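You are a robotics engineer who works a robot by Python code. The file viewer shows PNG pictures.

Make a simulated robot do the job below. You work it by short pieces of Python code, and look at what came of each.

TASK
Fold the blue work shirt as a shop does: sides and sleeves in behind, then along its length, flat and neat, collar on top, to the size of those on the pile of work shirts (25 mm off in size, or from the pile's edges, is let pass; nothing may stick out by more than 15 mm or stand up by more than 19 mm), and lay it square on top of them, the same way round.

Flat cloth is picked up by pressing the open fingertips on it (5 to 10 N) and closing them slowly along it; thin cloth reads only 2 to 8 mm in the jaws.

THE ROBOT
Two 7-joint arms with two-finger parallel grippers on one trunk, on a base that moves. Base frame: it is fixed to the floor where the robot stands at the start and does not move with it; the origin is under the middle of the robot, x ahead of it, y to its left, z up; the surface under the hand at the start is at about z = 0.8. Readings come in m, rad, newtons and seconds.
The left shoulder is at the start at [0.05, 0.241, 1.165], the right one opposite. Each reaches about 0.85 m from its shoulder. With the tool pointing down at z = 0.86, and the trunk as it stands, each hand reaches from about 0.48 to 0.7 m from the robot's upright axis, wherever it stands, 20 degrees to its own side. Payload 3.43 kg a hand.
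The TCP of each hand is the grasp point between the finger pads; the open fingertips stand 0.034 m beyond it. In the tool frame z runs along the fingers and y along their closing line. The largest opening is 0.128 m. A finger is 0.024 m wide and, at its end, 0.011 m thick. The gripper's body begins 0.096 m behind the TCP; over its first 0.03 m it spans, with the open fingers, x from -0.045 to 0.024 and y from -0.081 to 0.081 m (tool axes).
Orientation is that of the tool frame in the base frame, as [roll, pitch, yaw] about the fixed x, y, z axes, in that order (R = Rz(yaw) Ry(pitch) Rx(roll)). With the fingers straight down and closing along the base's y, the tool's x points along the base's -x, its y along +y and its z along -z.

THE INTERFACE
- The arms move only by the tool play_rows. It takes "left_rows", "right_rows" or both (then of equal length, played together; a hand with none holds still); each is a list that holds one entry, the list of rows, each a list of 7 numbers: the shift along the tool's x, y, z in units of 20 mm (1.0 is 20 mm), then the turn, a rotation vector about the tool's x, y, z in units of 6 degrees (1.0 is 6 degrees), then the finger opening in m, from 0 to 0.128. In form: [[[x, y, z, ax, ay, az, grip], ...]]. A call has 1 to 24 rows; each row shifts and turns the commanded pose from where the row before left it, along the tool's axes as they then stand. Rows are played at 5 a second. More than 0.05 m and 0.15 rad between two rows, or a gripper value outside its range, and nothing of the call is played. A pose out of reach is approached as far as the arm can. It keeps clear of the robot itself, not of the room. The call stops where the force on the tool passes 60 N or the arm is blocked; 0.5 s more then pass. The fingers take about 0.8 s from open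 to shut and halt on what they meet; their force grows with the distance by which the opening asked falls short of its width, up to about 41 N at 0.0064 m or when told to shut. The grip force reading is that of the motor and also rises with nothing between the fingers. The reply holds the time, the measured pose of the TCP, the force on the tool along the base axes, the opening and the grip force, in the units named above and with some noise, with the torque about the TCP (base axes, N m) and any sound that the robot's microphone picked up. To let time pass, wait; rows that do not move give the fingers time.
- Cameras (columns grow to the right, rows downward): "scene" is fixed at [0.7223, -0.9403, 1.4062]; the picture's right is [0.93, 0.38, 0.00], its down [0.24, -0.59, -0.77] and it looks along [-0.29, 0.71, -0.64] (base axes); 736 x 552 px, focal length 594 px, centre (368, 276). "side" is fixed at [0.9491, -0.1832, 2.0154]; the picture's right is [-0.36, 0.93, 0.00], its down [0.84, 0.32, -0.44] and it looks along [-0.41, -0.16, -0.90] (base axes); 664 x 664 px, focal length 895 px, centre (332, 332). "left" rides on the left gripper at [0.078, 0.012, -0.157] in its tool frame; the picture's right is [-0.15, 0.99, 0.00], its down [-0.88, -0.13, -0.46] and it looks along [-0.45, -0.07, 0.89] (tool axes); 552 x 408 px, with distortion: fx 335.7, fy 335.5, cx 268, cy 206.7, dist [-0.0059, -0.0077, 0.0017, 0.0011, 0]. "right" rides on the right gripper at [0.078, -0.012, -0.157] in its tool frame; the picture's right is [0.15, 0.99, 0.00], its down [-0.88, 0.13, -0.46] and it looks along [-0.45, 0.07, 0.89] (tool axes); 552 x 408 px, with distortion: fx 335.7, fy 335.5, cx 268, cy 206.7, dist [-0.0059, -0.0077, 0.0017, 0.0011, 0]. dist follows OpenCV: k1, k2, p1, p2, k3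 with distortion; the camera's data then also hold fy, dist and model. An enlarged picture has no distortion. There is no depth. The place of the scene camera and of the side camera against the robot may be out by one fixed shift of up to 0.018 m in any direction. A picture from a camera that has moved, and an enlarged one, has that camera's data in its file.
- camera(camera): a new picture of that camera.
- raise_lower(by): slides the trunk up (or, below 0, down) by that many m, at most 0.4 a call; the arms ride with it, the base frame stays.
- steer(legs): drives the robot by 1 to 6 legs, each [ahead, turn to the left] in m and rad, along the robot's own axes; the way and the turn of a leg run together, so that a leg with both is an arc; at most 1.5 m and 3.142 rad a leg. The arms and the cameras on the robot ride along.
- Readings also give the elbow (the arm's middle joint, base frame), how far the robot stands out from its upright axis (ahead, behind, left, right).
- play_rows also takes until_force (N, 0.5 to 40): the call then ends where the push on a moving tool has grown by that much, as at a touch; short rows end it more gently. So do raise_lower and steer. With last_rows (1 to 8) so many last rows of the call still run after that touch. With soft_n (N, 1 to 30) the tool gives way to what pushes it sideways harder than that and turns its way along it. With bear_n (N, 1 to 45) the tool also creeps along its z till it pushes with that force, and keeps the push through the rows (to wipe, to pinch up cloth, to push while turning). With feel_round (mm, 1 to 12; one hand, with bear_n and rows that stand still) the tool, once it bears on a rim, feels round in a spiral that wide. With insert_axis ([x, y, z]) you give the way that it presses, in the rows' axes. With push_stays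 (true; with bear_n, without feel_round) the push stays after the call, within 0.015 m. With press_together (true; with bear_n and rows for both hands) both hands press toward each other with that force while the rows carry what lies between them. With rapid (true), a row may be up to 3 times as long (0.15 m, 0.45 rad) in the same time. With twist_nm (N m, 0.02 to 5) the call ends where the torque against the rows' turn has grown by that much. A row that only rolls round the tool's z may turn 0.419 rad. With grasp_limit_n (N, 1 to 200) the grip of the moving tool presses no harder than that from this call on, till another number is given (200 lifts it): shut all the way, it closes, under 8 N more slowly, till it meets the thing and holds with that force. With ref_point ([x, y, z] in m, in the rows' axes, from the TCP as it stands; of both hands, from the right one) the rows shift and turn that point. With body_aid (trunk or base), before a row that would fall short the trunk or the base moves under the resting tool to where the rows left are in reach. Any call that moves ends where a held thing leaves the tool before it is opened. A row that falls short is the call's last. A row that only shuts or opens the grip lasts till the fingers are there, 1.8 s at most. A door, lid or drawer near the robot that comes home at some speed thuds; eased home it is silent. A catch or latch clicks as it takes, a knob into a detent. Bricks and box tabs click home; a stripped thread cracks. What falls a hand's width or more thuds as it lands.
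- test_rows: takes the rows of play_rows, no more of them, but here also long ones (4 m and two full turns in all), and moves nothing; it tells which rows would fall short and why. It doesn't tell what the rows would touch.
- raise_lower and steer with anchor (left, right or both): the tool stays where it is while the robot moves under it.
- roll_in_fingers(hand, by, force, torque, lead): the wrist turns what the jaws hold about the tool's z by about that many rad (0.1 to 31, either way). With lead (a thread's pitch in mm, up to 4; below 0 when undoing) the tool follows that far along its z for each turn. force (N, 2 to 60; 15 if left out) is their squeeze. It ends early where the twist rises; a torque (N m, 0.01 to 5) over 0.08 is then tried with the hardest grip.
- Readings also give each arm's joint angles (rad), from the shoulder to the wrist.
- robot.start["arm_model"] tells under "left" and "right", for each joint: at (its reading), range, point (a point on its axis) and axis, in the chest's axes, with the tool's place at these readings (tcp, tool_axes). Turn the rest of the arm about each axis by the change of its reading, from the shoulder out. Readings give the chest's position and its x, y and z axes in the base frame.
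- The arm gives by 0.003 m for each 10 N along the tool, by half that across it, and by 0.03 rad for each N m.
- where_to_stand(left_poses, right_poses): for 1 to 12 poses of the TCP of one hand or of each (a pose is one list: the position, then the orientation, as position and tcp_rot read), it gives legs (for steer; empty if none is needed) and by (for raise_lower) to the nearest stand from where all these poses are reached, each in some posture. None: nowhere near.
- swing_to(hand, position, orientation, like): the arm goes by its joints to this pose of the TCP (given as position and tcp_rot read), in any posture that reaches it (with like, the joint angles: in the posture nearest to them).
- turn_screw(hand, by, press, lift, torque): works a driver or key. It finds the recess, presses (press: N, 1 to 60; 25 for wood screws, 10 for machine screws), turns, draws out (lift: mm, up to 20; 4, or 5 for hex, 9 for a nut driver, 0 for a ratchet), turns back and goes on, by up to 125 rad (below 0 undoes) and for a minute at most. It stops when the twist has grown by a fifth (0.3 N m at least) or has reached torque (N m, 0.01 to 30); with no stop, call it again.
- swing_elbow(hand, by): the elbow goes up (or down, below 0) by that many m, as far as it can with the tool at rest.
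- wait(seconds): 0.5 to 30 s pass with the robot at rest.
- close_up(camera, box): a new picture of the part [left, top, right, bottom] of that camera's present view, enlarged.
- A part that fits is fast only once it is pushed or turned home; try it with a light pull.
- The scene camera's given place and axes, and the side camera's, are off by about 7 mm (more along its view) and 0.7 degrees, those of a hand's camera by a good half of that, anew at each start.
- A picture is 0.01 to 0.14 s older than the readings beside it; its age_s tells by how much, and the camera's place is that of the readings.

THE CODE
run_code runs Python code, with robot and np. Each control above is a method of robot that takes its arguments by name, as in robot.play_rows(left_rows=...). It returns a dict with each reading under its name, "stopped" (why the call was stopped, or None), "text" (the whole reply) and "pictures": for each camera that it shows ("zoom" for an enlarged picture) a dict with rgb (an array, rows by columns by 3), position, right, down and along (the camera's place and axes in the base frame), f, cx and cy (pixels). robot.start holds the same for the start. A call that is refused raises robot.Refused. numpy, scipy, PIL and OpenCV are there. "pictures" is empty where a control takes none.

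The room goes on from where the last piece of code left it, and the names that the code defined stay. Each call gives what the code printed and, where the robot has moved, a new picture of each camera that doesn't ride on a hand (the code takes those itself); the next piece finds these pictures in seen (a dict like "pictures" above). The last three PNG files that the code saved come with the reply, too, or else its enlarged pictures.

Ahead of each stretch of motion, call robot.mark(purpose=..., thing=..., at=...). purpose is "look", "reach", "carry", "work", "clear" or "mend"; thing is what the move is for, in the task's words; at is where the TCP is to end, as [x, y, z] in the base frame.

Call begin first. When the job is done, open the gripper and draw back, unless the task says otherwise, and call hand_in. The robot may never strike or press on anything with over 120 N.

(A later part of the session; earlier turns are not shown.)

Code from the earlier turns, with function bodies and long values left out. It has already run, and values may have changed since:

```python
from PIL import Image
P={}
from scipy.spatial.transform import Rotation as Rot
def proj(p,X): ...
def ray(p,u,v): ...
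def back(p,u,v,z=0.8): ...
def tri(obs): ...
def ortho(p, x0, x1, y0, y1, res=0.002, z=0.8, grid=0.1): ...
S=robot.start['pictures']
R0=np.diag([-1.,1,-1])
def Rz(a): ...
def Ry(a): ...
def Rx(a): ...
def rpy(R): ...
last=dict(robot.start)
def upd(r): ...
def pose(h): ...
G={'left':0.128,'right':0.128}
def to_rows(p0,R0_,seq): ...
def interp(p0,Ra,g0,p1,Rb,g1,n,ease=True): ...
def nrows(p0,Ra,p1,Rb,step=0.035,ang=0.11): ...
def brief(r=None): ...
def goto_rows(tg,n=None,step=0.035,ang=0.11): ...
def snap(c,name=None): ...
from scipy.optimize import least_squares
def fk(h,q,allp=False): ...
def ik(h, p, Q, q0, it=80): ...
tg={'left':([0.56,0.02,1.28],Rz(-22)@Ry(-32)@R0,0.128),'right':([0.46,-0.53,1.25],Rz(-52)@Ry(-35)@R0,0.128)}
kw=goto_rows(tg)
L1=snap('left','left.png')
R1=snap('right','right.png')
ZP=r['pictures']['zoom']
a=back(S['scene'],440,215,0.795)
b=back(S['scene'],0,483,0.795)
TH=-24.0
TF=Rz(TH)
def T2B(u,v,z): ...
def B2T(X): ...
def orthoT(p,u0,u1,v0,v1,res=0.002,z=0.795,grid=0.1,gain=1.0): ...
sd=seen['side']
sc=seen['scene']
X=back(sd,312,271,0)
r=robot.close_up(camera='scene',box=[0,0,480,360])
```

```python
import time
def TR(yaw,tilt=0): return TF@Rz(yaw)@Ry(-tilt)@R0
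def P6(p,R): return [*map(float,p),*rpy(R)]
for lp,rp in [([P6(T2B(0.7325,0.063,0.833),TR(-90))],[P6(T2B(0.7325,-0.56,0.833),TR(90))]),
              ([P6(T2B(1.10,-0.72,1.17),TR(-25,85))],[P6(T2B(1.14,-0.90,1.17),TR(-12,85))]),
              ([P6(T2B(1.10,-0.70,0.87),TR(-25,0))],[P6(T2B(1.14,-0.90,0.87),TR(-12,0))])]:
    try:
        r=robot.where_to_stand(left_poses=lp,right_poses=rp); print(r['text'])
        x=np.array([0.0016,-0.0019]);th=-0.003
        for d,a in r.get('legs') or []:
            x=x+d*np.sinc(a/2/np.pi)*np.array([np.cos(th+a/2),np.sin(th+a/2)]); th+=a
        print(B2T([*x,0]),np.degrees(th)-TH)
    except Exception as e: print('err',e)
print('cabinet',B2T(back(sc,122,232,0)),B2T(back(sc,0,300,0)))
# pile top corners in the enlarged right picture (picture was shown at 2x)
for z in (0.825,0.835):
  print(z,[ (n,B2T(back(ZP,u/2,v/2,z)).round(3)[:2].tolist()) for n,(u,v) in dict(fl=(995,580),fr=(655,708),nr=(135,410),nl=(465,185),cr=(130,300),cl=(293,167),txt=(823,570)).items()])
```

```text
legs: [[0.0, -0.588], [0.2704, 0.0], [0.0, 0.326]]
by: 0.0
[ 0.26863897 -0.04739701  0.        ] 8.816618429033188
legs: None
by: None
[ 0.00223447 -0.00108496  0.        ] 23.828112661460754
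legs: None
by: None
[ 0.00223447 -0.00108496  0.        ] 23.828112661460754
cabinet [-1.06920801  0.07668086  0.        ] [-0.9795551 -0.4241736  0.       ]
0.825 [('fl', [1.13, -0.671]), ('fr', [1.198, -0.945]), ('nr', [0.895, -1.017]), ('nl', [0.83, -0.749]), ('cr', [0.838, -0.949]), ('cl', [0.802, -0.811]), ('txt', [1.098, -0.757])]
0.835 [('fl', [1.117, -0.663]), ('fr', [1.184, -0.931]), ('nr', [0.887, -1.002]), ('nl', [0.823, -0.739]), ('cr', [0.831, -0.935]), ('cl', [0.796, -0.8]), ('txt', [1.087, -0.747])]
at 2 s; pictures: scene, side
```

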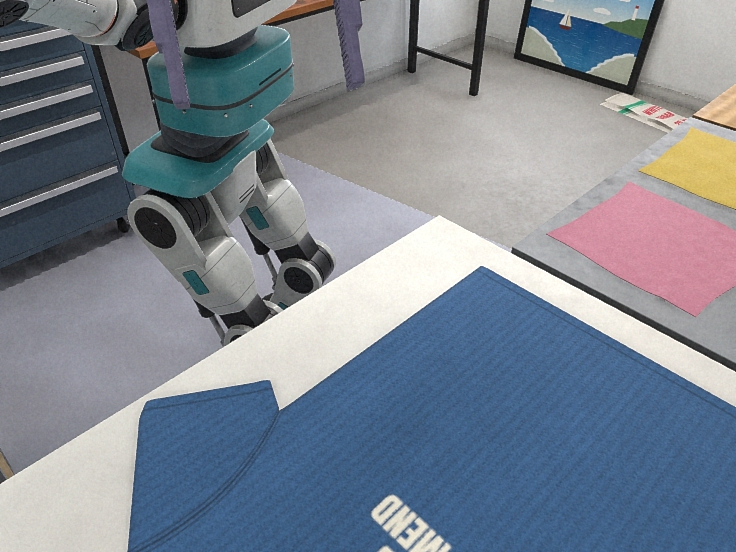

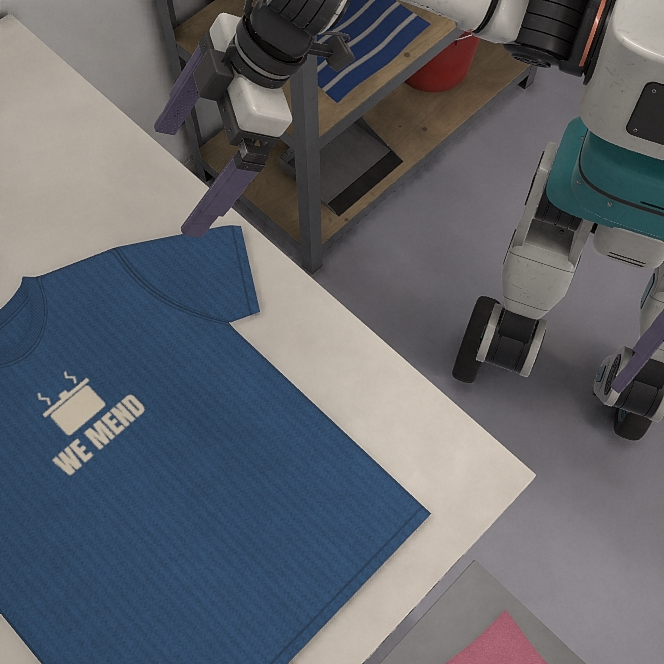

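```python
def wts(lp=None,rp=None):
    kw={}
    if lp: kw['left_poses']=lp
    if rp: kw['right_poses']=rp
    r=robot.where_to_stand(**kw)
    if r.get('legs') is None: return None
    b=last['robot x, y, heading']; x=np.array(b[:2]);th=b[2]
    for d,a in r['legs']:
        x=x+d*np.sinc(a/2/np.pi)*np.array([np.cos(th+a/2),np.sin(th+a/2)]); th+=a
    return B2T([*x,0])[:2].round(3).tolist(),round(np.degrees(th)-TH,1),r['by']
t0=time.time()
for u in (0.85,0.95,1.0,1.05,1.1,1.15):
    v=-0.88+(u-0.85)*0.235
    print(u,'R hor',wts(rp=[P6(T2B(u,v,1.15),TR(-15,85))]),'R 45',wts(rp=[P6(T2B(u,v,0.87),TR(-15,45))]),'L hor',wts(lp=[P6(T2B(u,v+0.09,1.15),TR(-30,85))]),
      'both',wts([P6(T2B(u-0.02,v+0.09,1.15),TR(-30,85))],[P6(T2B(u+0.02,v-0.09,1.15),TR(-15,85))]))
print(time.time()-t0)
```

```text
0.85 R hor ([0.192, -0.245], np.float64(23.8), 0.0) R 45 ([0.222, -0.314], np.float64(23.8), 0.0) L hor ([0.222, -0.314], np.float64(-66.2), 0.0) both None
0.95 R hor ([0.222, -0.314], np.float64(23.8), 0.0) R 45 ([0.291, -0.283], np.float64(23.8), -0.1) L hor ([0.222, -0.314], np.float64(-66.2), 0.0) both None
1.0 R hor ([0.222, -0.314], np.float64(23.8), 0.0) R 45 ([0.321, -0.352], np.float64(8.8), 0.0) L hor ([0.222, -0.314], np.float64(-66.2), 0.0) both None
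1.05 R hor ([0.291, -0.283], np.float64(23.8), 0.0) R 45 ([0.291, -0.283], np.float64(23.8), -0.1) L hor ([0.222, -0.314], np.float64(-66.2), 0.0) both None
1.1 R hor ([0.321, -0.352], np.float64(8.8), 0.0) R 45 None L hor ([0.222, -0.314], np.float64(-66.2), 0.0) both None
1.15 R hor ([0.291, -0.283], np.float64(23.8), 0.0) R 45 None L hor None both None
2.838101625442505
at 2 s; pictures: scene, side
```

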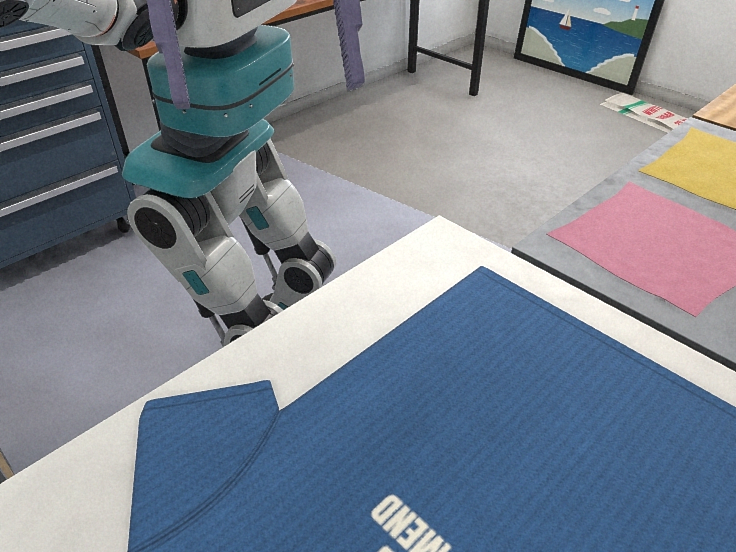

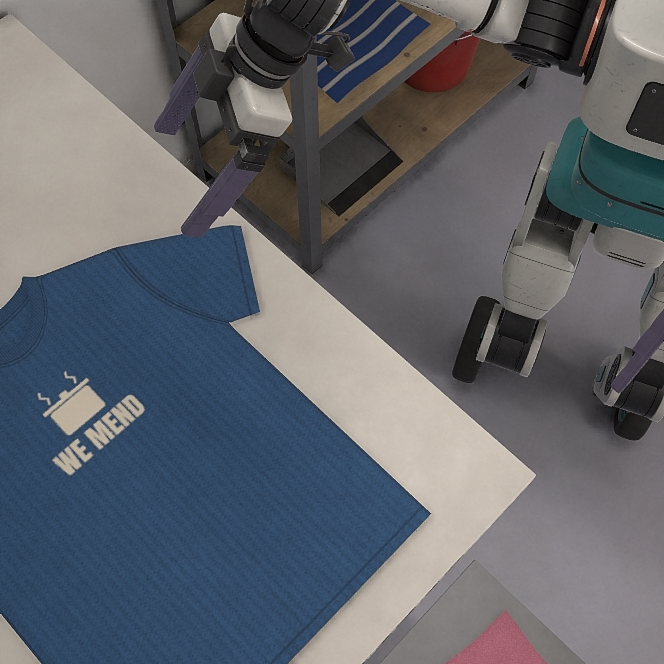

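```python
def chest_of(u,v,hd,z=1.165): return T2B(u,v,z),TF@Rz(hd)
def ikw(h,p,R,ch,q0):
    c,C=ch; q,e=ik(h,C.T@(p-c),C.T@R,q0); el=fk(h,q,True)[2][3]
    return q,e,B2T(C@el+c)
def TRx(yaw,tilt=0,az=0):
    # tool down with given yaw (table frame), then fingers tilted by 'tilt' toward azimuth az
    return TF@Rz(az)@Ry(-tilt)@Rz(-az)@Rz(yaw)@R0
ql=np.array(last['left_joint angles']); qr=np.array(last['right_joint angles'])
qlf=ql.copy(); qlf[4]+=np.pi; qlf[5]*=-1; qlf[6]+=np.pi
print(fk('left',ql)[0],fk('left',qlf)[0])
ch0=(np.array([0,0,1.165]),np.eye(3))
pl=np.array([0.52,0.06,1.12]); Rl=Rz(-105)@Ry(-35)@R0
q,e,el=ikw('left',pl,Rl,ch0,qlf); print('left look',q.round(2),e,el.round(2)); ql_look=q
pr=np.array([0.56,-0.36,1.20]); Rr=Rz(-40)@Ry(-25)@R0
q,e,el=ikw('right',pr,Rr,ch0,qr); print('right drive',q.round(2),e,(TF@el).round(2)); qr2=q
ch=chest_of(0.18,-0.06,3)
for h,v,yaw,q in(('left',0.063,-90,ql_look),('right',-0.56,90,qr2)):
    for u,z,t in [(0.7325,0.95,0),(0.7325,0.833,0),(0.76,0.97,15),(0.80,1.11,30),(0.68,0.97,30),(0.55,0.84,30)]:
        q,e,el=ikw(h,T2B(u,v,z),TRx(yaw,t),ch,q); print(h,u,z,t,q.round(2),round(e,4),el.round(2))
```

```text
[0.55992479 0.02056924 0.11605592] [0.5598477  0.02072273 0.11610335]
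left look [ 1.63  0.44 -1.15  1.18  1.99 -1.68 -0.96] 7.121813171389643e-06 [0.16 0.46 1.19]
right drive [ 2.25  0.75 -1.83  1.34  1.58 -1.75  1.19] 3.82678456605564e-05 [ 0.24 -0.44  1.31]
left 0.7325 0.95 0 [ 1.58  0.3  -1.51  1.18  1.56 -1.63 -0.74] 0.0003 [0.52 0.27 1.17]
left 0.7325 0.833 0 [ 1.4   0.27 -1.6   1.12  1.45 -1.43 -0.76] 0.0 [0.51 0.26 1.11]
left 0.76 0.97 15 [ 1.62  0.38 -1.54  1.37  1.39 -1.48 -0.62] 0.0 [0.51 0.29 1.18]
left 0.8 1.11 30 [ 1.82  0.36 -1.47  1.34  1.33 -1.5  -0.65] 0.0 [0.5  0.29 1.24]
left 0.68 0.97 30 [ 1.63  0.58 -1.61  1.99  1.1  -1.44 -0.18] 0.0 [0.48 0.35 1.18]
left 0.55 0.84 30 [ 1.36  0.6  -1.88  2.34  0.63 -1.51  0.25] 0.0003 [0.47 0.36 1.1 ]
right 0.7325 0.95 0 [ 1.8   1.01 -1.91  0.99  1.75 -1.51 -1.57] 0.0002 [ 0.43 -0.54  1.2 ]
right 0.7325 0.833 0 [ 1.55  0.97 -1.93  0.93  1.8  -1.27 -1.6 ] 0.0 [ 0.45 -0.53  1.15]
right 0.76 0.97 15 [ 1.85  1.14 -1.89  1.19  1.68 -1.3  -1.49] 0.0 [ 0.4  -0.56  1.2 ]
right 0.8 1.11 30 [ 2.05  1.12 -1.79  1.16  1.63 -1.32 -1.5 ] 0.0 [ 0.39 -0.56  1.23]
right 0.68 0.97 30 [ 1.95  1.62 -1.91  1.79  1.44 -1.11 -1.32] 0.0 [ 0.27 -0.61  1.16]
right 0.55 0.84 30 [ 1.8   2.02 -2.14  2.07  1.18 -0.79 -1.33] 0.0002 [ 0.14 -0.59  1.13]
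at 2 s; pictures: none, as the robot has not moved
```

```python
robot.mark(purpose='reach',thing='blue work shirt',at=pr.tolist())
r=upd(robot.play_rows(**goto_rows({'right':(pr,Rr,0.128)})))
robot.mark(purpose='reach',thing='blue work shirt',at=pl.tolist())
r=upd(robot.swing_to(hand='left',position=pl.tolist(),orientation=rpy(Rl),like=ql_look.tolist())); brief(r)
print(r['left_elbow'],r['right_elbow'])
L2=snap('left','left.png'); R2=snap('right','right.png')
```

```text
t 9.7 stopped None
  left [0.5199, 0.0604, 1.1202] [179.9  35.1  74.9] F [-0.5, -1.8, -1.7] w 0.128 gf 0.0 q [1.602, 0.433, -1.098, 1.185, 1.95, -1.705, -0.948]
  right [0.559, -0.3589, 1.1988] [180.   25.2 140.4] F [0.5, -0.9, 0.9] w 0.128 gf 0.0 q [2.248, 0.757, -1.826, 1.354, 1.574, -1.745, 1.187]
  base [0.0016, -0.0019, -0.003] chest [-0.0001, 0.0001, 1.1648] out [0.63, 0.28, 0.43, 0.51]
[0.338, 0.355, 1.183] [0.239, -0.44, 1.31]
at 10 s; pictures: scene, side, left.png, right.png
```

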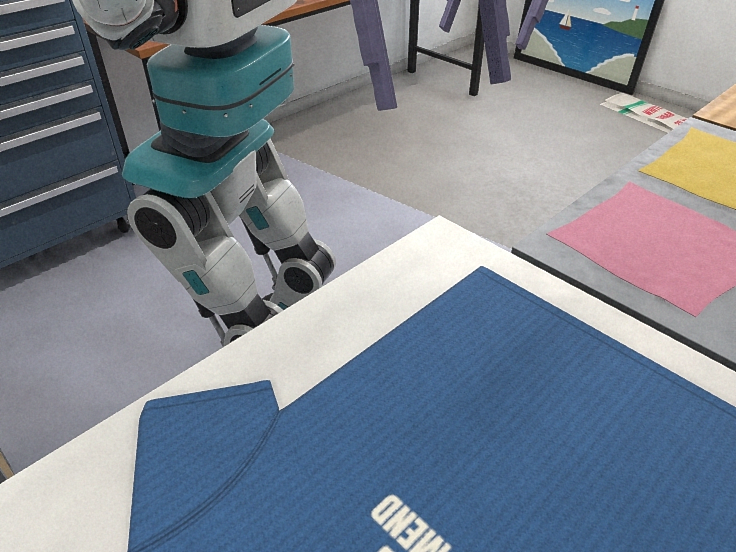

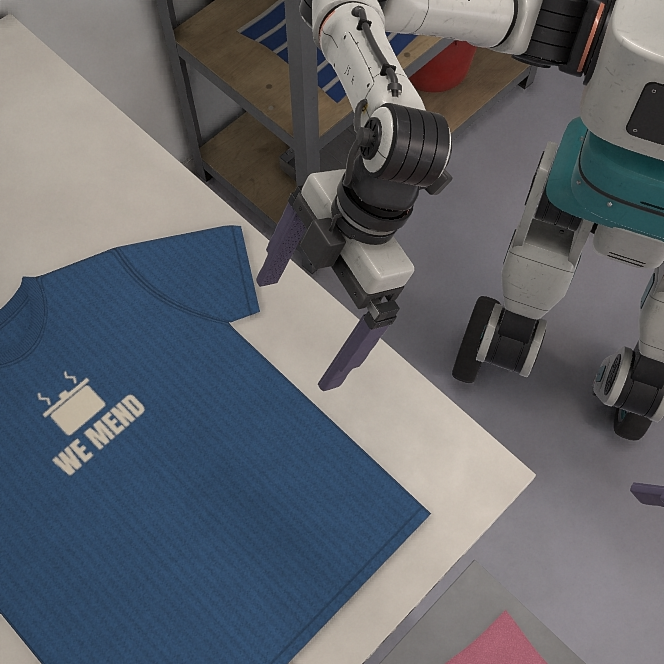

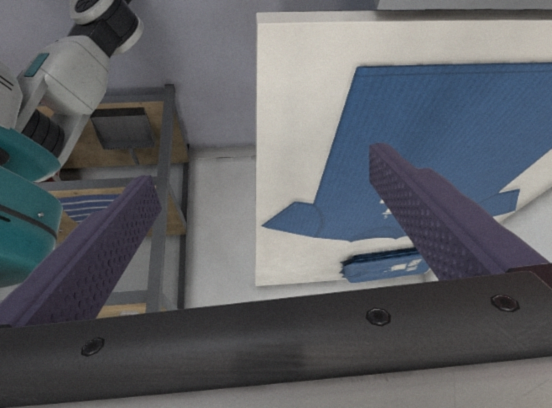

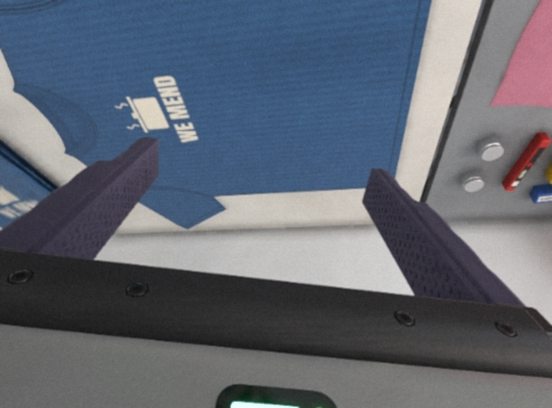

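```python
r=robot.close_up(camera='left',box=[60,210,230,336]); z=r['pictures']['zoom']; Image.fromarray(z['rgb'][::-1,::-1]).resize((1104,816),Image.BICUBIC).save('z0.png')
for X in ([0.165,-0.63],[0.165,-1.035]):
    print([(zz,proj(L2,T2B(*X,zz)).round(0).tolist()) for zz in (0,0.5,0.9,1.0,1.1,1.2)])
r=robot.close_up(camera='left',box=[320,220,450,316]); ZP2=r['pictures']['zoom']; Image.fromarray(ZP2['rgb'][::-1,::-1]).resize((1104,816),Image.BICUBIC).save('z1.png')
```

```text
[(0, [174.0, 82.0]), (0.5, [167.0, 178.0]), (0.9, [160.0, 285.0]), (1.0, [158.0, 318.0]), (1.1, [156.0, 355.0]), (1.2, [154.0, 395.0])]
[(0, [189.0, 142.0]), (0.5, [187.0, 224.0]), (0.9, [184.0, 311.0]), (1.0, [183.0, 336.0]), (1.1, [183.0, 363.0]), (1.2, [182.0, 392.0])]
at 10 s; pictures: z0.png, z1.png
```

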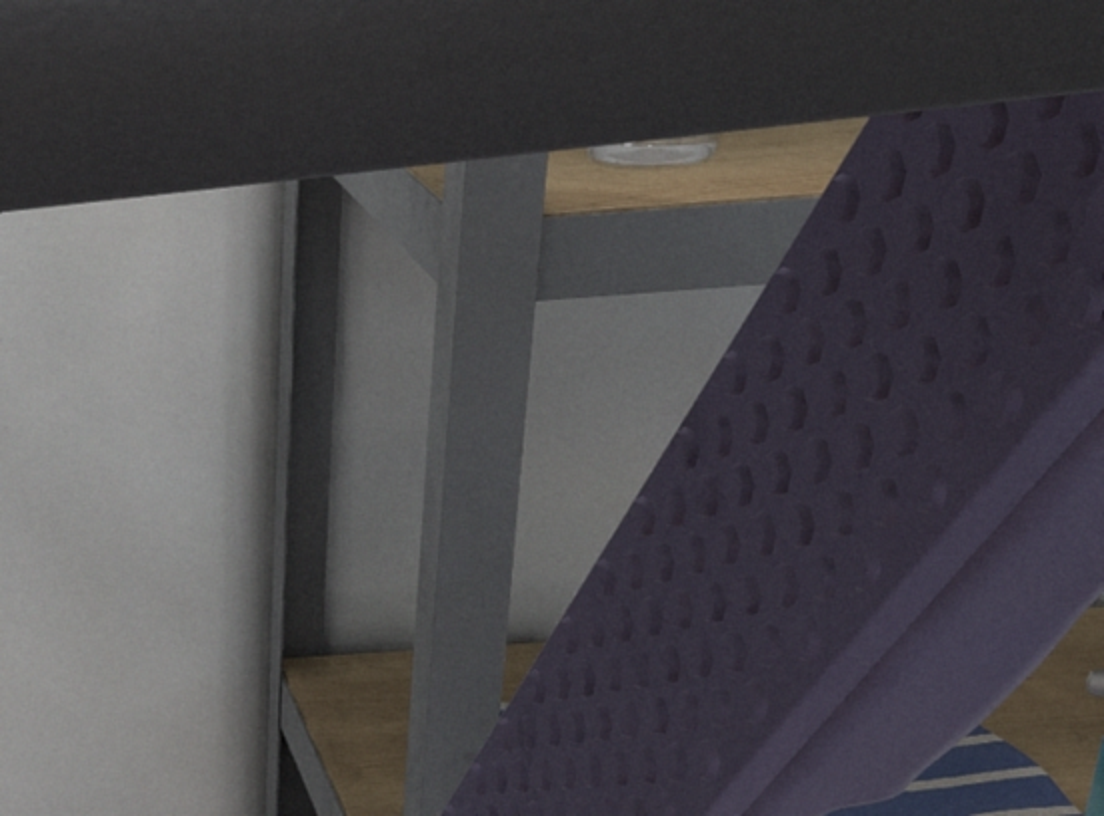

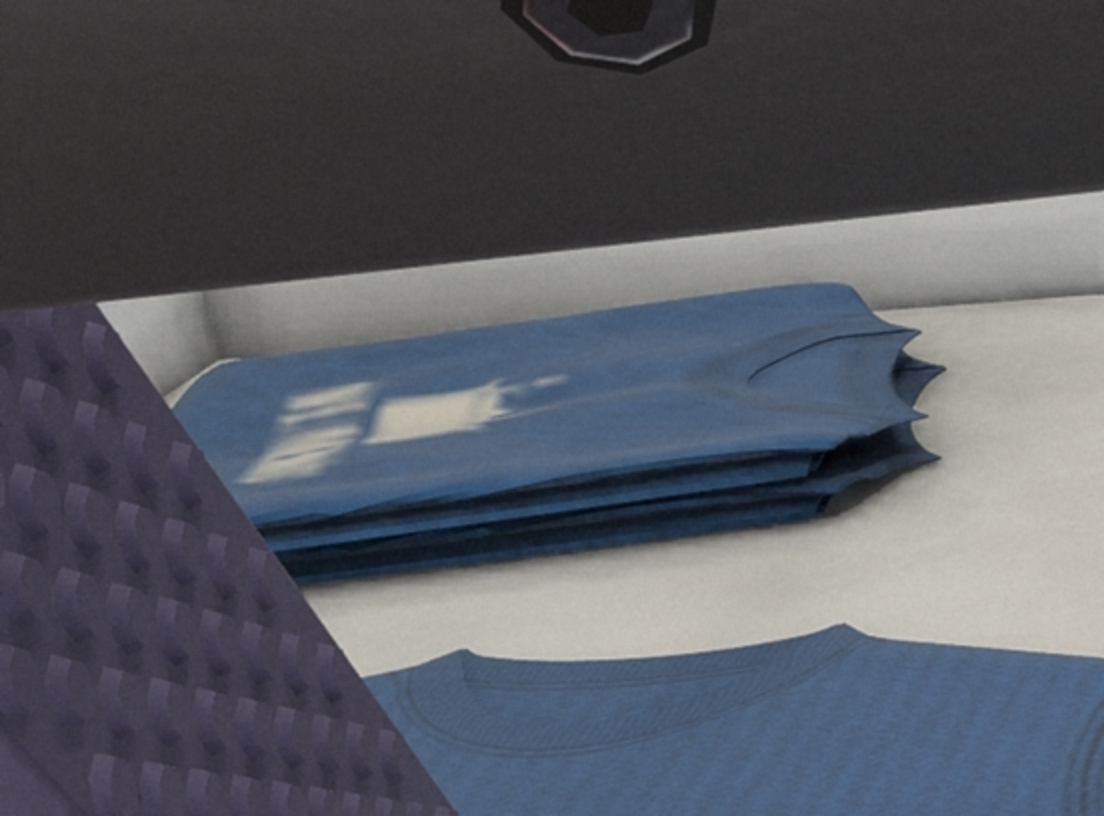

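```python
def fz(u,v): return (552-u/2,408-v/2)   # from the flipped 2x view
OBS={ # name: list of (camname,pic,u,v)
'tc':[('side',S['side'],535.5,475),('scene',S['scene'],440,215),('left',P['left'],266.5,146),('right',P['right'],532,252),('left',L2,257,24)],
'tr':[('side',S['side'],15,15),('left',L2,255.5,286)],
'hn':[('side',S['side'],431,514),('scene',S['scene'],482,266),('left',P['left'],197,226),('left',L2,357,66)],
'snl':[('side',S['side'],260,311.7),('scene',S['scene'],270,380),('right',P['right'],215,145),('left',L2,297,202)],
'snu':[('side',S['side'],241.3,225.8),('scene',S['scene'],145.5,401.8),('right',P['right'],137,10),('left',L2,262,226)],
'an':[('side',S['side'],229.6,322.7),('scene',S['scene'],279.3,410.3),('right',P['right'],186,166),('left',L2,314,204)],
'cn':[('side',S['side'],23,276.5),('right',R1,161.5,52),('left',ZP2,*fz(845,625)),('right',R2,15,92)],
'cf':[('right',ZP,920/2,270/2),('left',ZP2,*fz(465,650)),('right',R2,64,152)],
'sfl':[('right',R1,359,146),('right',R2,226,209),('left',L1,93,206),('left',L2,520,189)],
'sfu':[('right',R1,317,172),('right',R2,189,229),('left',L1,66,224)],
'p_cl':[('right',ZP,291/2,167/2),('left',ZP2,*fz(928,417))],
'p_cr':[('right',ZP,128/2,300/2),('left',ZP2,*fz(921,331))],
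'p_cl0':[('right',ZP,305/2,127/2),('left',ZP2,*fz(941,459))],
'p_cr0':[('right',ZP,126/2,254/2),('left',ZP2,*fz(946,368))],
}
TOOLCAM={}
def camR(p): return np.array([p['right'],p['down'],p['along']]).T
def corr(c,p,x=None):
    x=CAL[c] if x is None else x
    q=dict(p); C=camR(p); C2=C@Rot.from_rotvec(x[3:]).as_matrix()
    q['position']=p['position']+C@x[:3]; q['right'],q['down'],q['along']=C2.T
    return q
# hand cameras in tool frame
for h in('left','right'):
    p0=np.array(robot.start[h+'_position']);Rt=Rot.from_euler('xyz',robot.start[h+'_tcp_rot']).as_matrix()
    q=dict(P[h]); q['position']=Rt.T@(q['position']-p0)
    for k in('right','down','along'): q[k]=Rt.T@q[k]
    TOOLCAM[h]=q
    print(h,[proj(q,[x,y,0.034]).round(0).tolist() for y in(-0.064,0.064) for x in(0.012,-0.012)])
FT={'left':[(150.5,176),(161,210),(370,145),(370,181)],'right':[(158,139),(158,176),(372,169),(363,202)]}
cams=['side','scene','left','right']; names=list(OBS)
def resid(x):
    cal={c:x[6*i:6*i+6] for i,c in enumerate(cams)}; X=x[24:].reshape(-1,3); out=[]
    for n,Xn in zip(names,X):
        for c,p,u,v in OBS[n]:
            out+=list((proj(corr(c,p,cal[c]),Xn)-[u,v])/(1.0 if p['f']<1000 and p['f'] in(335.7,594.4,895.1) else 2.0))
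    for c in cams:
        s=0.012 if c in('side','scene') else 0.004; a=0.012 if c in('side','scene') else 0.007
        out+=list(cal[c][:3]/s)+list(cal[c][3:]/a)
    for h in FT:
        q=corr(h,TOOLCAM[h],cal[h])
        for (xx,y),uv in zip([(xx,y) for y in(-0.064,0.064) for xx in(0.012,-0.012)],FT[h]): out+=list((proj(q,[xx,y,0.034])-uv)/2.0)
    return np.array(out)
x0=np.r_[np.zeros(24),np.concatenate([tri([o[1:] for o in OBS[n]])[0] for n in names])]
sol=least_squares(resid,x0,loss='soft_l1',x_scale=0.01)
CAL={c:sol.x[6*i:6*i+6] for i,c in enumerate(cams)}
print(np.sqrt(np.mean(sol.fun**2)),{c:np.r_[v[:3]*1000,np.degrees(v[3:])].round(2).tolist() for c,v in CAL.items()})
PT={n:B2T(X) for n,X in zip(names,sol.x[24:].reshape(-1,3))}
for n in names: print(n,PT[n].round(4))
print(sol.fun[-16:].round(1))
```

```text
left [[162.0, 176.0], [173.0, 210.0], [374.0, 146.0], [374.0, 183.0]]
right [[165.0, 148.0], [164.0, 185.0], [376.0, 178.0], [365.0, 212.0]]
0.5089842704902096 {'side': [-0.94, -5.2, 0.19, 0.16, -0.13, -0.47], 'scene': [-4.16, -4.88, -0.71, -0.13, -0.22, 0.32], 'left': [3.64, 1.01, 5.56, 0.36, 0.15, -0.19], 'right': [3.88, 6.39, 0.15, 0.18, -0.28, 0.33]}
tc [0.4724 0.1534 0.7968]
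tr [ 0.4795 -1.0728  0.7987]
hn [0.6192 0.0876 0.7992]
snl [ 0.5751 -0.3071  0.8032]
snu [ 0.4917 -0.4425  0.8016]
an [ 0.6201 -0.3264  0.7997]
cn [ 0.7954 -0.6146  0.7981]
cf [ 0.9488 -0.6139  0.7987]
sfl [ 1.1693 -0.3059  0.8008]
sfu [ 1.2357 -0.4268  0.8116]
p_cl [ 0.8081 -0.8237  0.8148]
p_cr [ 0.8443 -0.965   0.8148]
p_cl0 [ 0.8053 -0.8219  0.7951]
p_cr0 [ 0.8355 -0.9662  0.7946]
[ 0.7 -0.6  1.1  0.1 -0.2 -0.1 -0.   1.1  0.8  0.   0.9  0.4 -0.2 -0.5
 -0.9  0.5]
at 10 s; pictures: none, as the robot has not moved
```

```python
def baseT():
    b=last['robot x, y, heading']; X=B2T([b[0],b[1],0]); return round(X[0],3),round(X[1],3),round(np.degrees(b[2])-TH,1)
def showT():
    print('t',last['time_s'],'stopped',last['stopped'],'base',baseT(),'chest z',last['chest position'][2],'out',last['stands out'])
    for h in('left','right'):
        p,R=pose(h); Q=TF.T@R
        print(' ',h,B2T(p).round(4),'z',Q[:,2].round(2),'y',Q[:,1].round(2),'F',B2T(last[h+'_force']).round(1),'w',last[h+'_grip_width'],'gf',last[h+'_grasp_force'],'el',B2T(last[h+'_elbow']).round(2),'q',np.round(last[h+'_joint angles'],2))
robot.mark(purpose='reach',thing='blue work shirt',at=T2B(0.731,-0.56,0.84).tolist())
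r=upd(robot.steer(legs=[[0,-0.65],[0.19,0.28]])); print(r['text'][:300]); showT()
L3=snap('left','left.png'); R3=snap('right','right.png')
```

```text
time_s: 13.3
left_position: [0.6721, -0.2219, 1.12]
left_tcp_rot: [3.142, 0.613, 0.939]
left_force: [-2.7, 1.9, -2.5]
left_wrist_torque: [-0.53, -0.19, 0.35]
left_grip_width: 0.128
left_grasp_force: 0.1
left_joint angles: [1.604, 0.429, -1.098, 1.18, 1.95, -1.709, -0.949]
left_elbow: [0.608, 0.117, 
t 13.3 stopped None base (np.float64(0.186), np.float64(-0.019), np.float64(2.6)) chest z 1.1648 out [0.63, 0.28, 0.43, 0.51]
  left [0.7042 0.0707 1.12  ] z [-0.12 -0.56 -0.82] y [ 0.98 -0.21 -0.  ] F [-3.2  0.6 -2.5] w 0.128 gf 0.1 el [0.51 0.35 1.18] q [ 1.6   0.43 -1.1   1.18  1.95 -1.71 -0.95]
  right [ 0.7643 -0.3462  1.198 ] z [ 0.34 -0.25 -0.9 ] y [0.6 0.8 0. ] F [-0.1 -0.6  0.2] w 0.128 gf 0.1 el [ 0.45 -0.44  1.31] q [ 2.25  0.76 -1.82  1.36  1.57 -1.74  1.19]
at 13 s; pictures: scene, side, left.png, right.png
```

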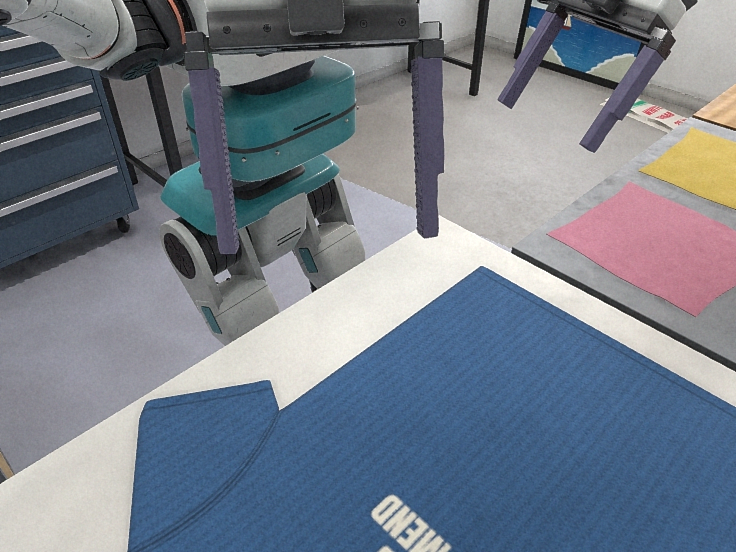

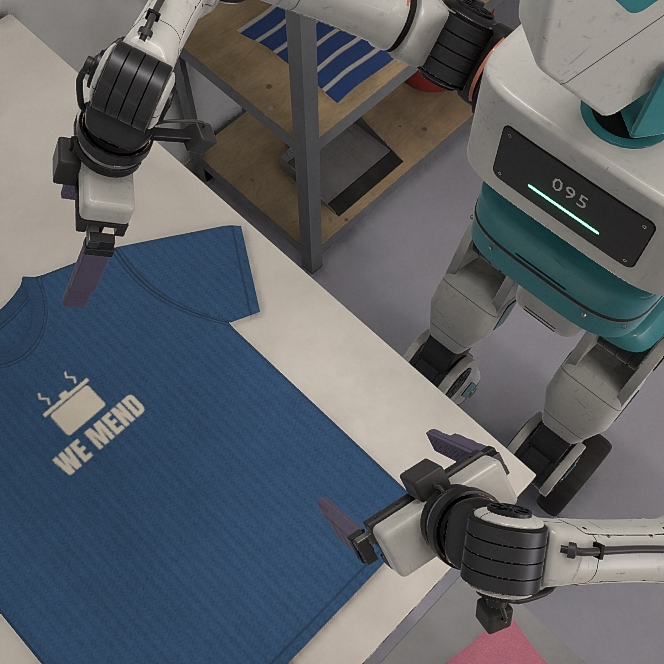

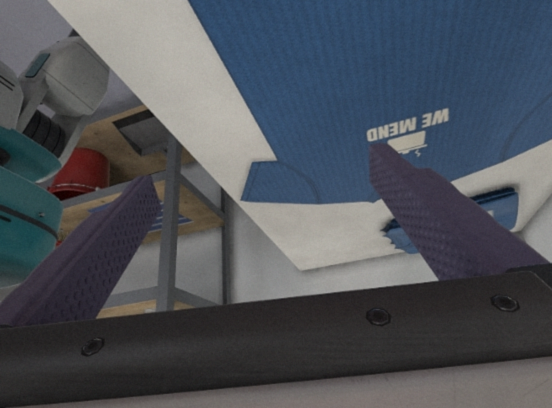

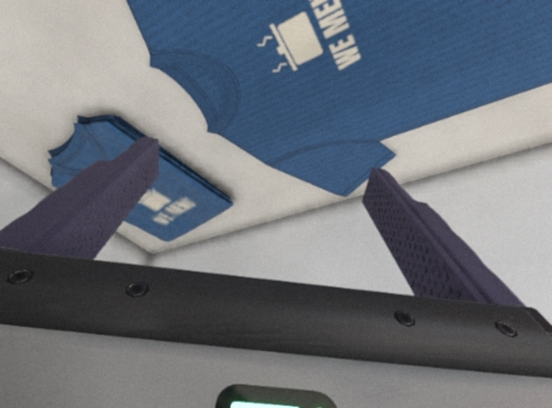

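```python
def camat(h,p,R):
    q=dict(TOOLCAM[h]); q['position']=p+R@q['position']
    for k in('right','down','along'): q[k]=R@q[k]
    return corr(h,q)
pile=np.array([T2B(*x,0.82) for x in [(1.137,-0.675),(1.205,-0.95),(0.90,-1.02),(0.833,-0.753),(0.84,-0.96),(0.805,-0.82)]])
pr=T2B(0.80,-0.57,1.12); Rr=TR(-62,27)
print(proj(camat('right',pr,Rr),pile).round(0))
tg={'left':(T2B(0.730,0.066,0.95),TR(-90),0.09),'right':(pr,Rr,0.128)}
kw=goto_rows(tg); t=robot.test_rows(**kw)['text']; print(t)
if t.startswith('every'):
    r=upd(robot.play_rows(**kw)); G['left']=0.09; showT()
    L4=snap('left','left.png'); R4=snap('right','right.png')
```

```text
[[405. 166.]
 [323. 241.]
 [192. 205.]
 [227. 104.]
 [176. 178.]
 [190. 123.]]
every row is in reach
t 15.3 stopped None base (np.float64(0.186), np.float64(-0.019), np.float64(2.7)) chest z 1.1652 out [0.66, 0.28, 0.35, 0.64]
  left [0.7305 0.0667 0.95  ] z [ 0.    0.01 -1.  ] y [1. 0. 0.] F [-3.   0.3  1.2] w 0.09 gf 0.0 el [0.53 0.29 1.16] q [ 1.56  0.21 -1.48  1.17  1.52 -1.66 -0.66]
  right [ 0.7995 -0.5699  1.1202] z [ 0.22 -0.4  -0.89] y [0.88 0.47 0.  ] F [-0.2 -0.8  0.4] w 0.128 gf 0.0 el [ 0.46 -0.47  1.26] q [ 2.07  0.86 -1.96  0.87  1.4  -1.56  1.07]
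at 15 s; pictures: scene, side, left.png, right.png
```

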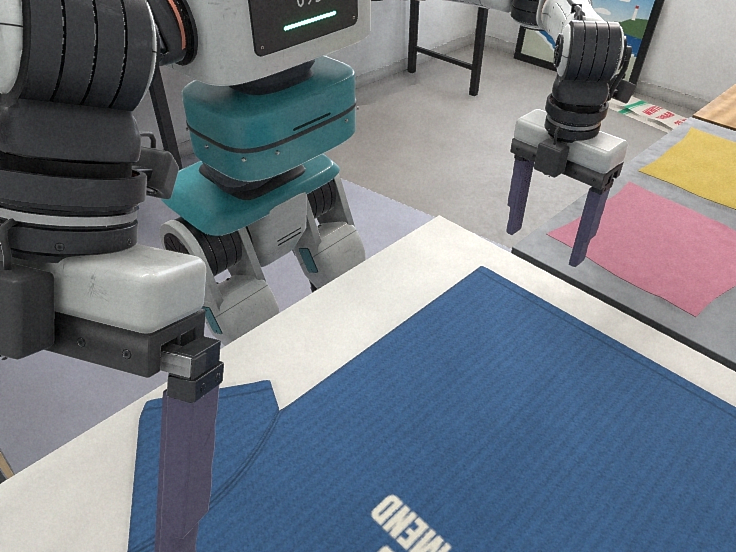

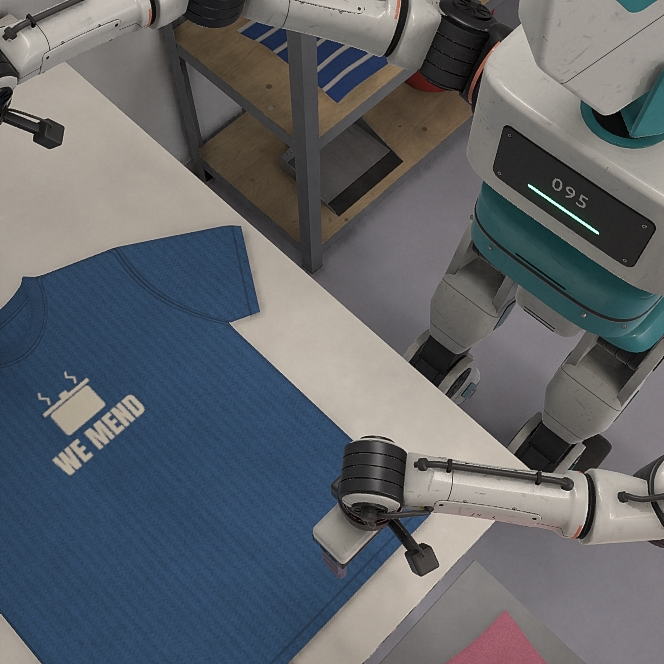

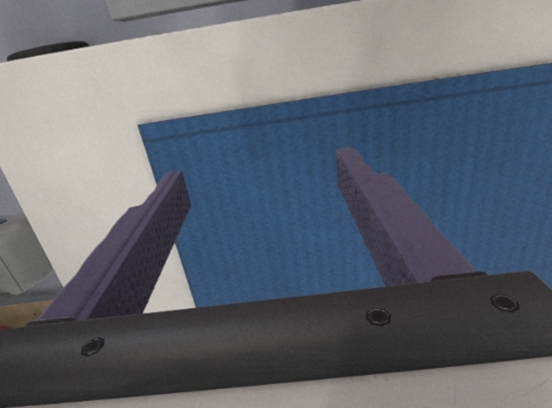

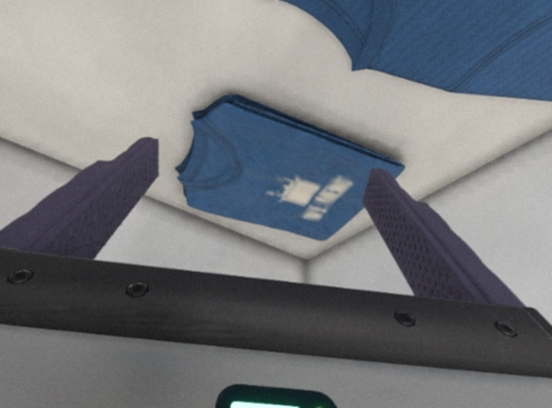

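```python
def zoom(c,box,name=None,s=2):
    z=robot.close_up(camera=c,box=box)['pictures']['zoom']
    if name: Image.fromarray(z['rgb']).resize((int(z['rgb'].shape[1]*s),int(z['rgb'].shape[0]*s)),Image.BICUBIC).save(name)
    return z
ZP3=zoom('right',[165,75,415,260],'z0.png')
ZH=zoom('left',[120,70,300,203],'z1.png')
Image.fromarray(orthoT(corr('right',ZP3),0.72,1.30,-1.12,-0.58,0.0006,z=0.82,grid=0.05,gain=1.3)).save('o1.png')
print(B2T(back(corr('left',L4),138,125,0.799)),B2T(back(corr('left',L4),550,63,0.799)),B2T(back(corr('right',R4),353,70,0.799)))
```

```text
[0.61909007 0.08789774 0.799     ] [0.97741562 0.09081903 0.799     ] [ 0.9514331  -0.61276829  0.799     ]
at 15 s; pictures: z0.png, z1.png, o1.png
```

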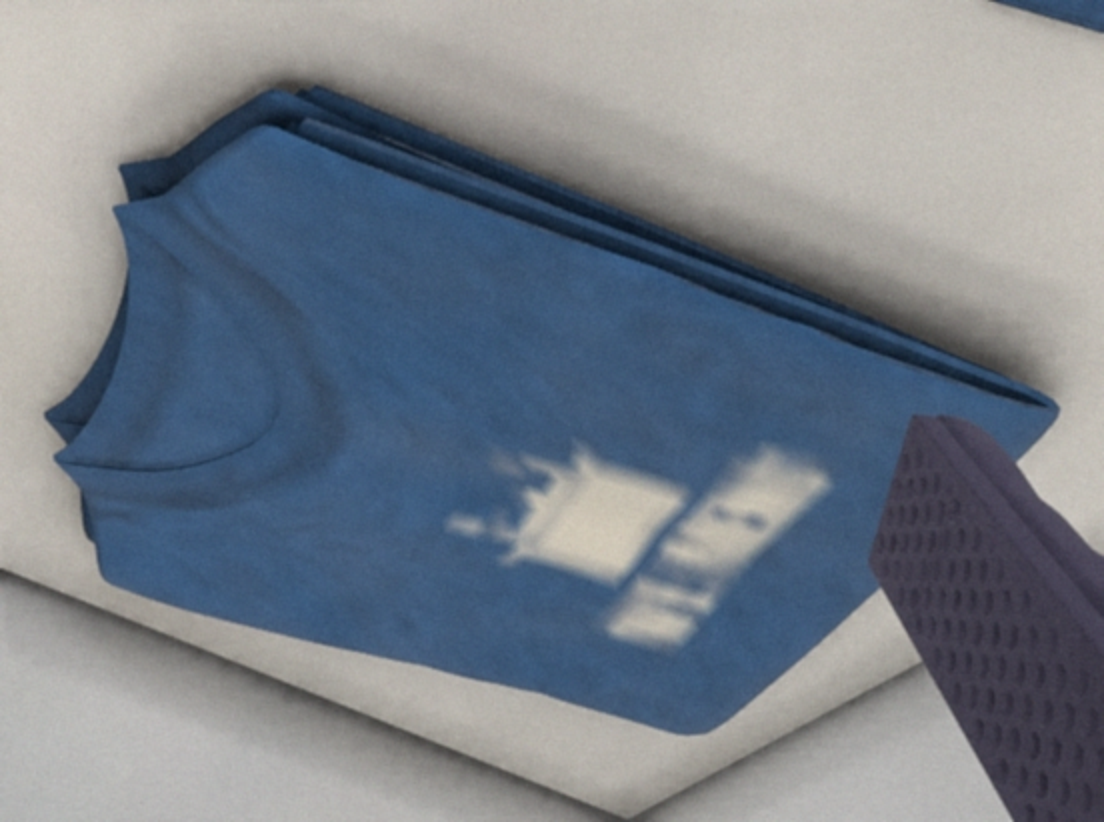

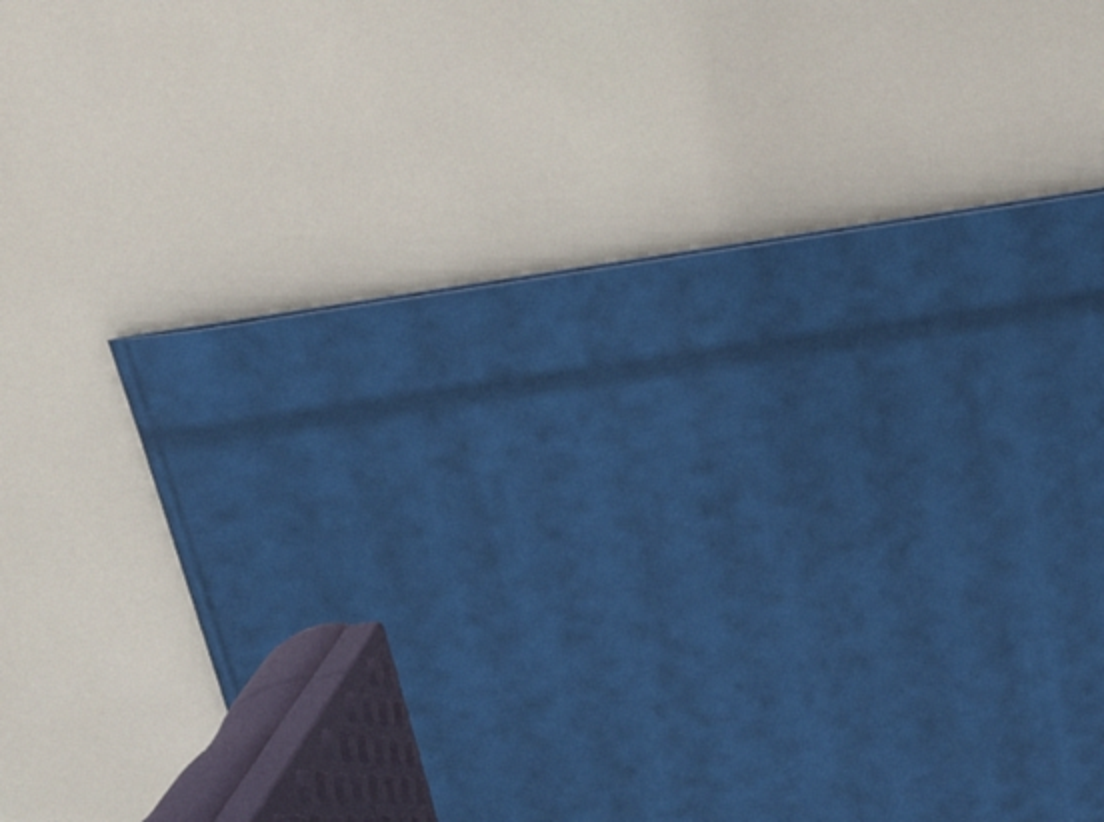

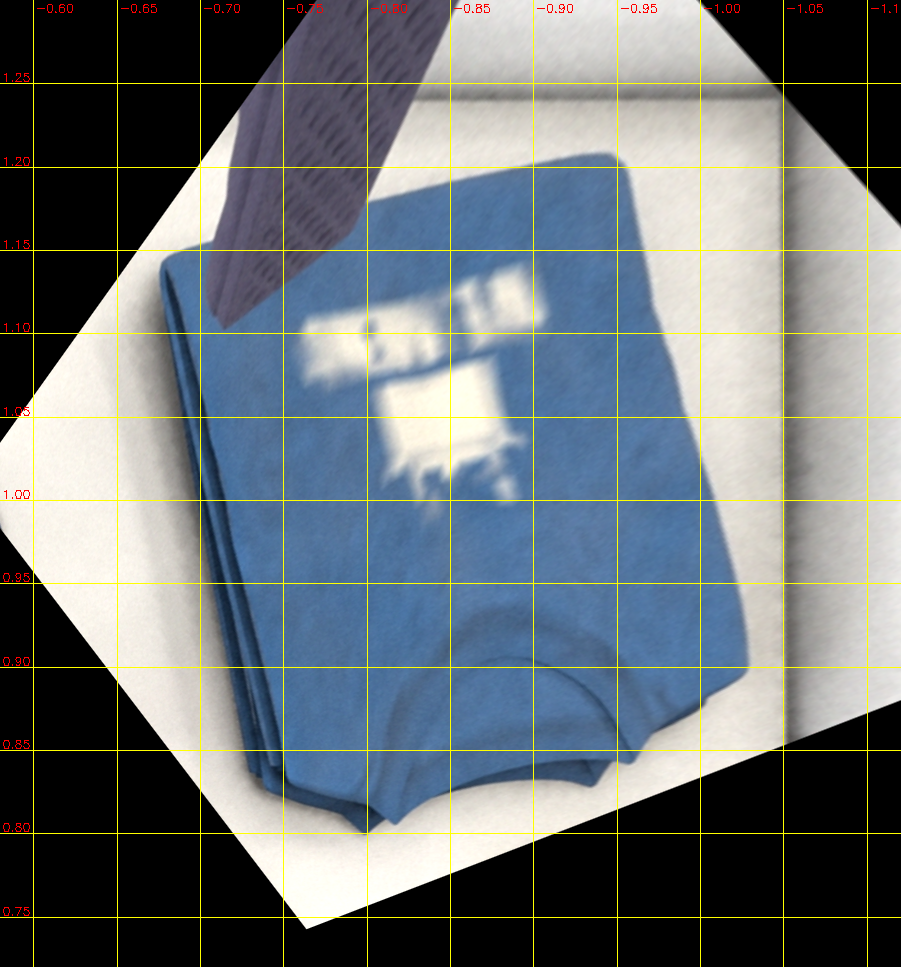

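```python
def triT(obs):
    X,res=tri([(corr(c,p),u,v) for c,p,u,v in obs]); return B2T(X).round(4),[r.tolist() for r in res]
for n,uv in dict(p_cl=(113,206),p_cr=(54,457),p_cl0=(118,164),p_cr0=(43,415)).items():
    print(n,triT(OBS[n]+[('right',ZP3,uv[0]/2,uv[1]/2)]))
print('fl',triT([('right',ZP,997/2,578/2),('right',ZP3,1060/2,408/2)]))
print('nl',triT([('right',ZP,462/2,183/2),('right',ZP3,265/2,126/2),('left',ZP2,*fz(838,448))]))
print('nl2',triT([('right',ZP,497/2,188/2),('right',ZP3,305/2,117/2),('left',ZP2,*fz(810,474))]))
print('nl0',triT([('right',ZP,510/2,156/2),('right',ZP3,315/2,86/2),('left',ZP2,*fz(822,513))]))
print('nr',triT([('right',ZP,134/2,410/2),('right',ZP3,104/2,580/2),('left',ZP2,*fz(848,285))]))
print('txt',triT([('right',ZP,825/2,570/2),('right',ZP3,832/2,484/2),('left',ZP2,*fz(242,483))]))
print('fr',triT([('right',ZP,660/2,706/2),('right',ZP3,697/2,735/2),('left',ZP2,*fz(218,363))]))
print('tcorner',B2T(back(corr('right',ZP3),628/2,818/2,0.797)))
```

```text
p_cl (array([ 0.8067, -0.821 ,  0.8159]), [[0.2, -1.6], [0.3, 0.5], [0.0, 1.1]])
p_cr (array([ 0.8442, -0.965 ,  0.8148]), [[-0.1, -0.1], [0.1, 0.1], [0.0, 0.1]])
p_cl0 (array([ 0.8039, -0.8193,  0.7964]), [[0.2, -1.5], [0.2, 0.6], [0.2, 1.1]])
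p_cr0 (array([ 0.835 , -0.9657,  0.7949]), [[-0.2, -0.2], [-0.3, 0.2], [0.4, 0.1]])
fl (array([ 1.1455, -0.6793,  0.8161]), [[1.0, 1.1], [-2.0, -0.8]])
nl (array([ 0.8288, -0.7482,  0.8273]), [[-1.2, -0.3], [-1.7, -1.2], [2.3, -0.2]])
nl2 (array([ 0.8409, -0.7439,  0.8182]), [[-0.4, -0.9], [-0.7, 0.0], [1.2, 0.2]])
nl0 (array([ 0.8409, -0.744 ,  0.8001]), [[-0.6, -0.6], [-2.6, -0.9], [2.8, -0.1]])
nr (array([ 0.8938, -1.0181,  0.8264]), [[-0.7, 0.7], [-0.5, -0.9], [0.7, -0.2]])
txt (array([ 1.0993, -0.7564,  0.828 ]), [[-0.3, 0.8], [-1.7, -1.9], [1.9, 0.4]])
fr (array([ 1.1902, -0.9341,  0.8326]), [[0.0, 1.2], [-0.4, -0.9], [-0.3, -0.4]])
tcorner [ 1.26959737 -1.0800594   0.797     ]
at 15 s; pictures: none, as the robot has not moved
```

```python
ZT=0.797
tg={'left':(T2B(0.731,0.066,0.86),TR(-90),0.056),'right':(T2B(0.731,-0.556,0.86),TR(90),0.056)}
n=24
# right hand: turn high, come down late
p0,Ra=pose('right'); seq=[]
for i in range(1,n+1):
    s=i/n; e=0.6*s+0.4*(3*s*s-2*s**3)
    seq.append((p0+(tg['right'][0]-p0)*e,TRx(-62+152*e,27*(1-e),-62),0.128+(0.056-0.128)*e))
kw={'right_rows':[to_rows(p0,Ra,seq)],'left_rows':[to_rows(*pose('left'),interp(*pose('left'),0.09,*tg['left'],n))]}
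print(np.abs(np.array(kw['right_rows'][0])).max(0))
t=robot.test_rows(**kw)['text']; print(t)
if t.startswith('every'):
    robot.mark(purpose='reach',thing='blue work shirt',at=tg['right'][0].tolist())
    r=upd(robot.play_rows(**kw)); G['left']=G['right']=0.056; showT()
    L5=snap('left','left.png'); R5=snap('right','right.png')
    Image.fromarray(np.hstack([orthoT(corr('right',R5),0.6,0.88,-0.66,-0.42,0.0005,0.799,0.02,1.3),orthoT(corr('left',L5),0.6,0.88,-0.08,0.16,0.0005,0.799,0.02,1.3)])).save('o1.png')
```

```text
[0.32116596 0.22857944 0.60758761 0.22310117 0.16785754 1.26514219
 0.12605417]
every row is in reach
t 20.6 stopped None base (np.float64(0.186), np.float64(-0.019), np.float64(2.7)) chest z 1.1655 out [0.61, 0.28, 0.35, 0.67]
  left [0.7309 0.0649 0.8603] z [-0. -0. -1.] y [ 1.   -0.01 -0.  ] F [-3.7  0.9  0.9] w 0.0571 gf 0.1 el [0.53 0.29 1.12] q [ 1.42  0.2  -1.54  1.14  1.44 -1.5  -0.69]
  right [ 0.7311 -0.557   0.8602] z [-0.01 -0.01 -1.  ] y [-1.    0.01  0.01] F [-0.  -0.4  0.5] w 0.056 gf 0.1 el [ 0.44 -0.5   1.16] q [ 1.58  1.01 -1.9   0.85  1.78 -1.34 -1.7 ]
at 21 s; pictures: scene, side, left.png, right.png, o1.png
```

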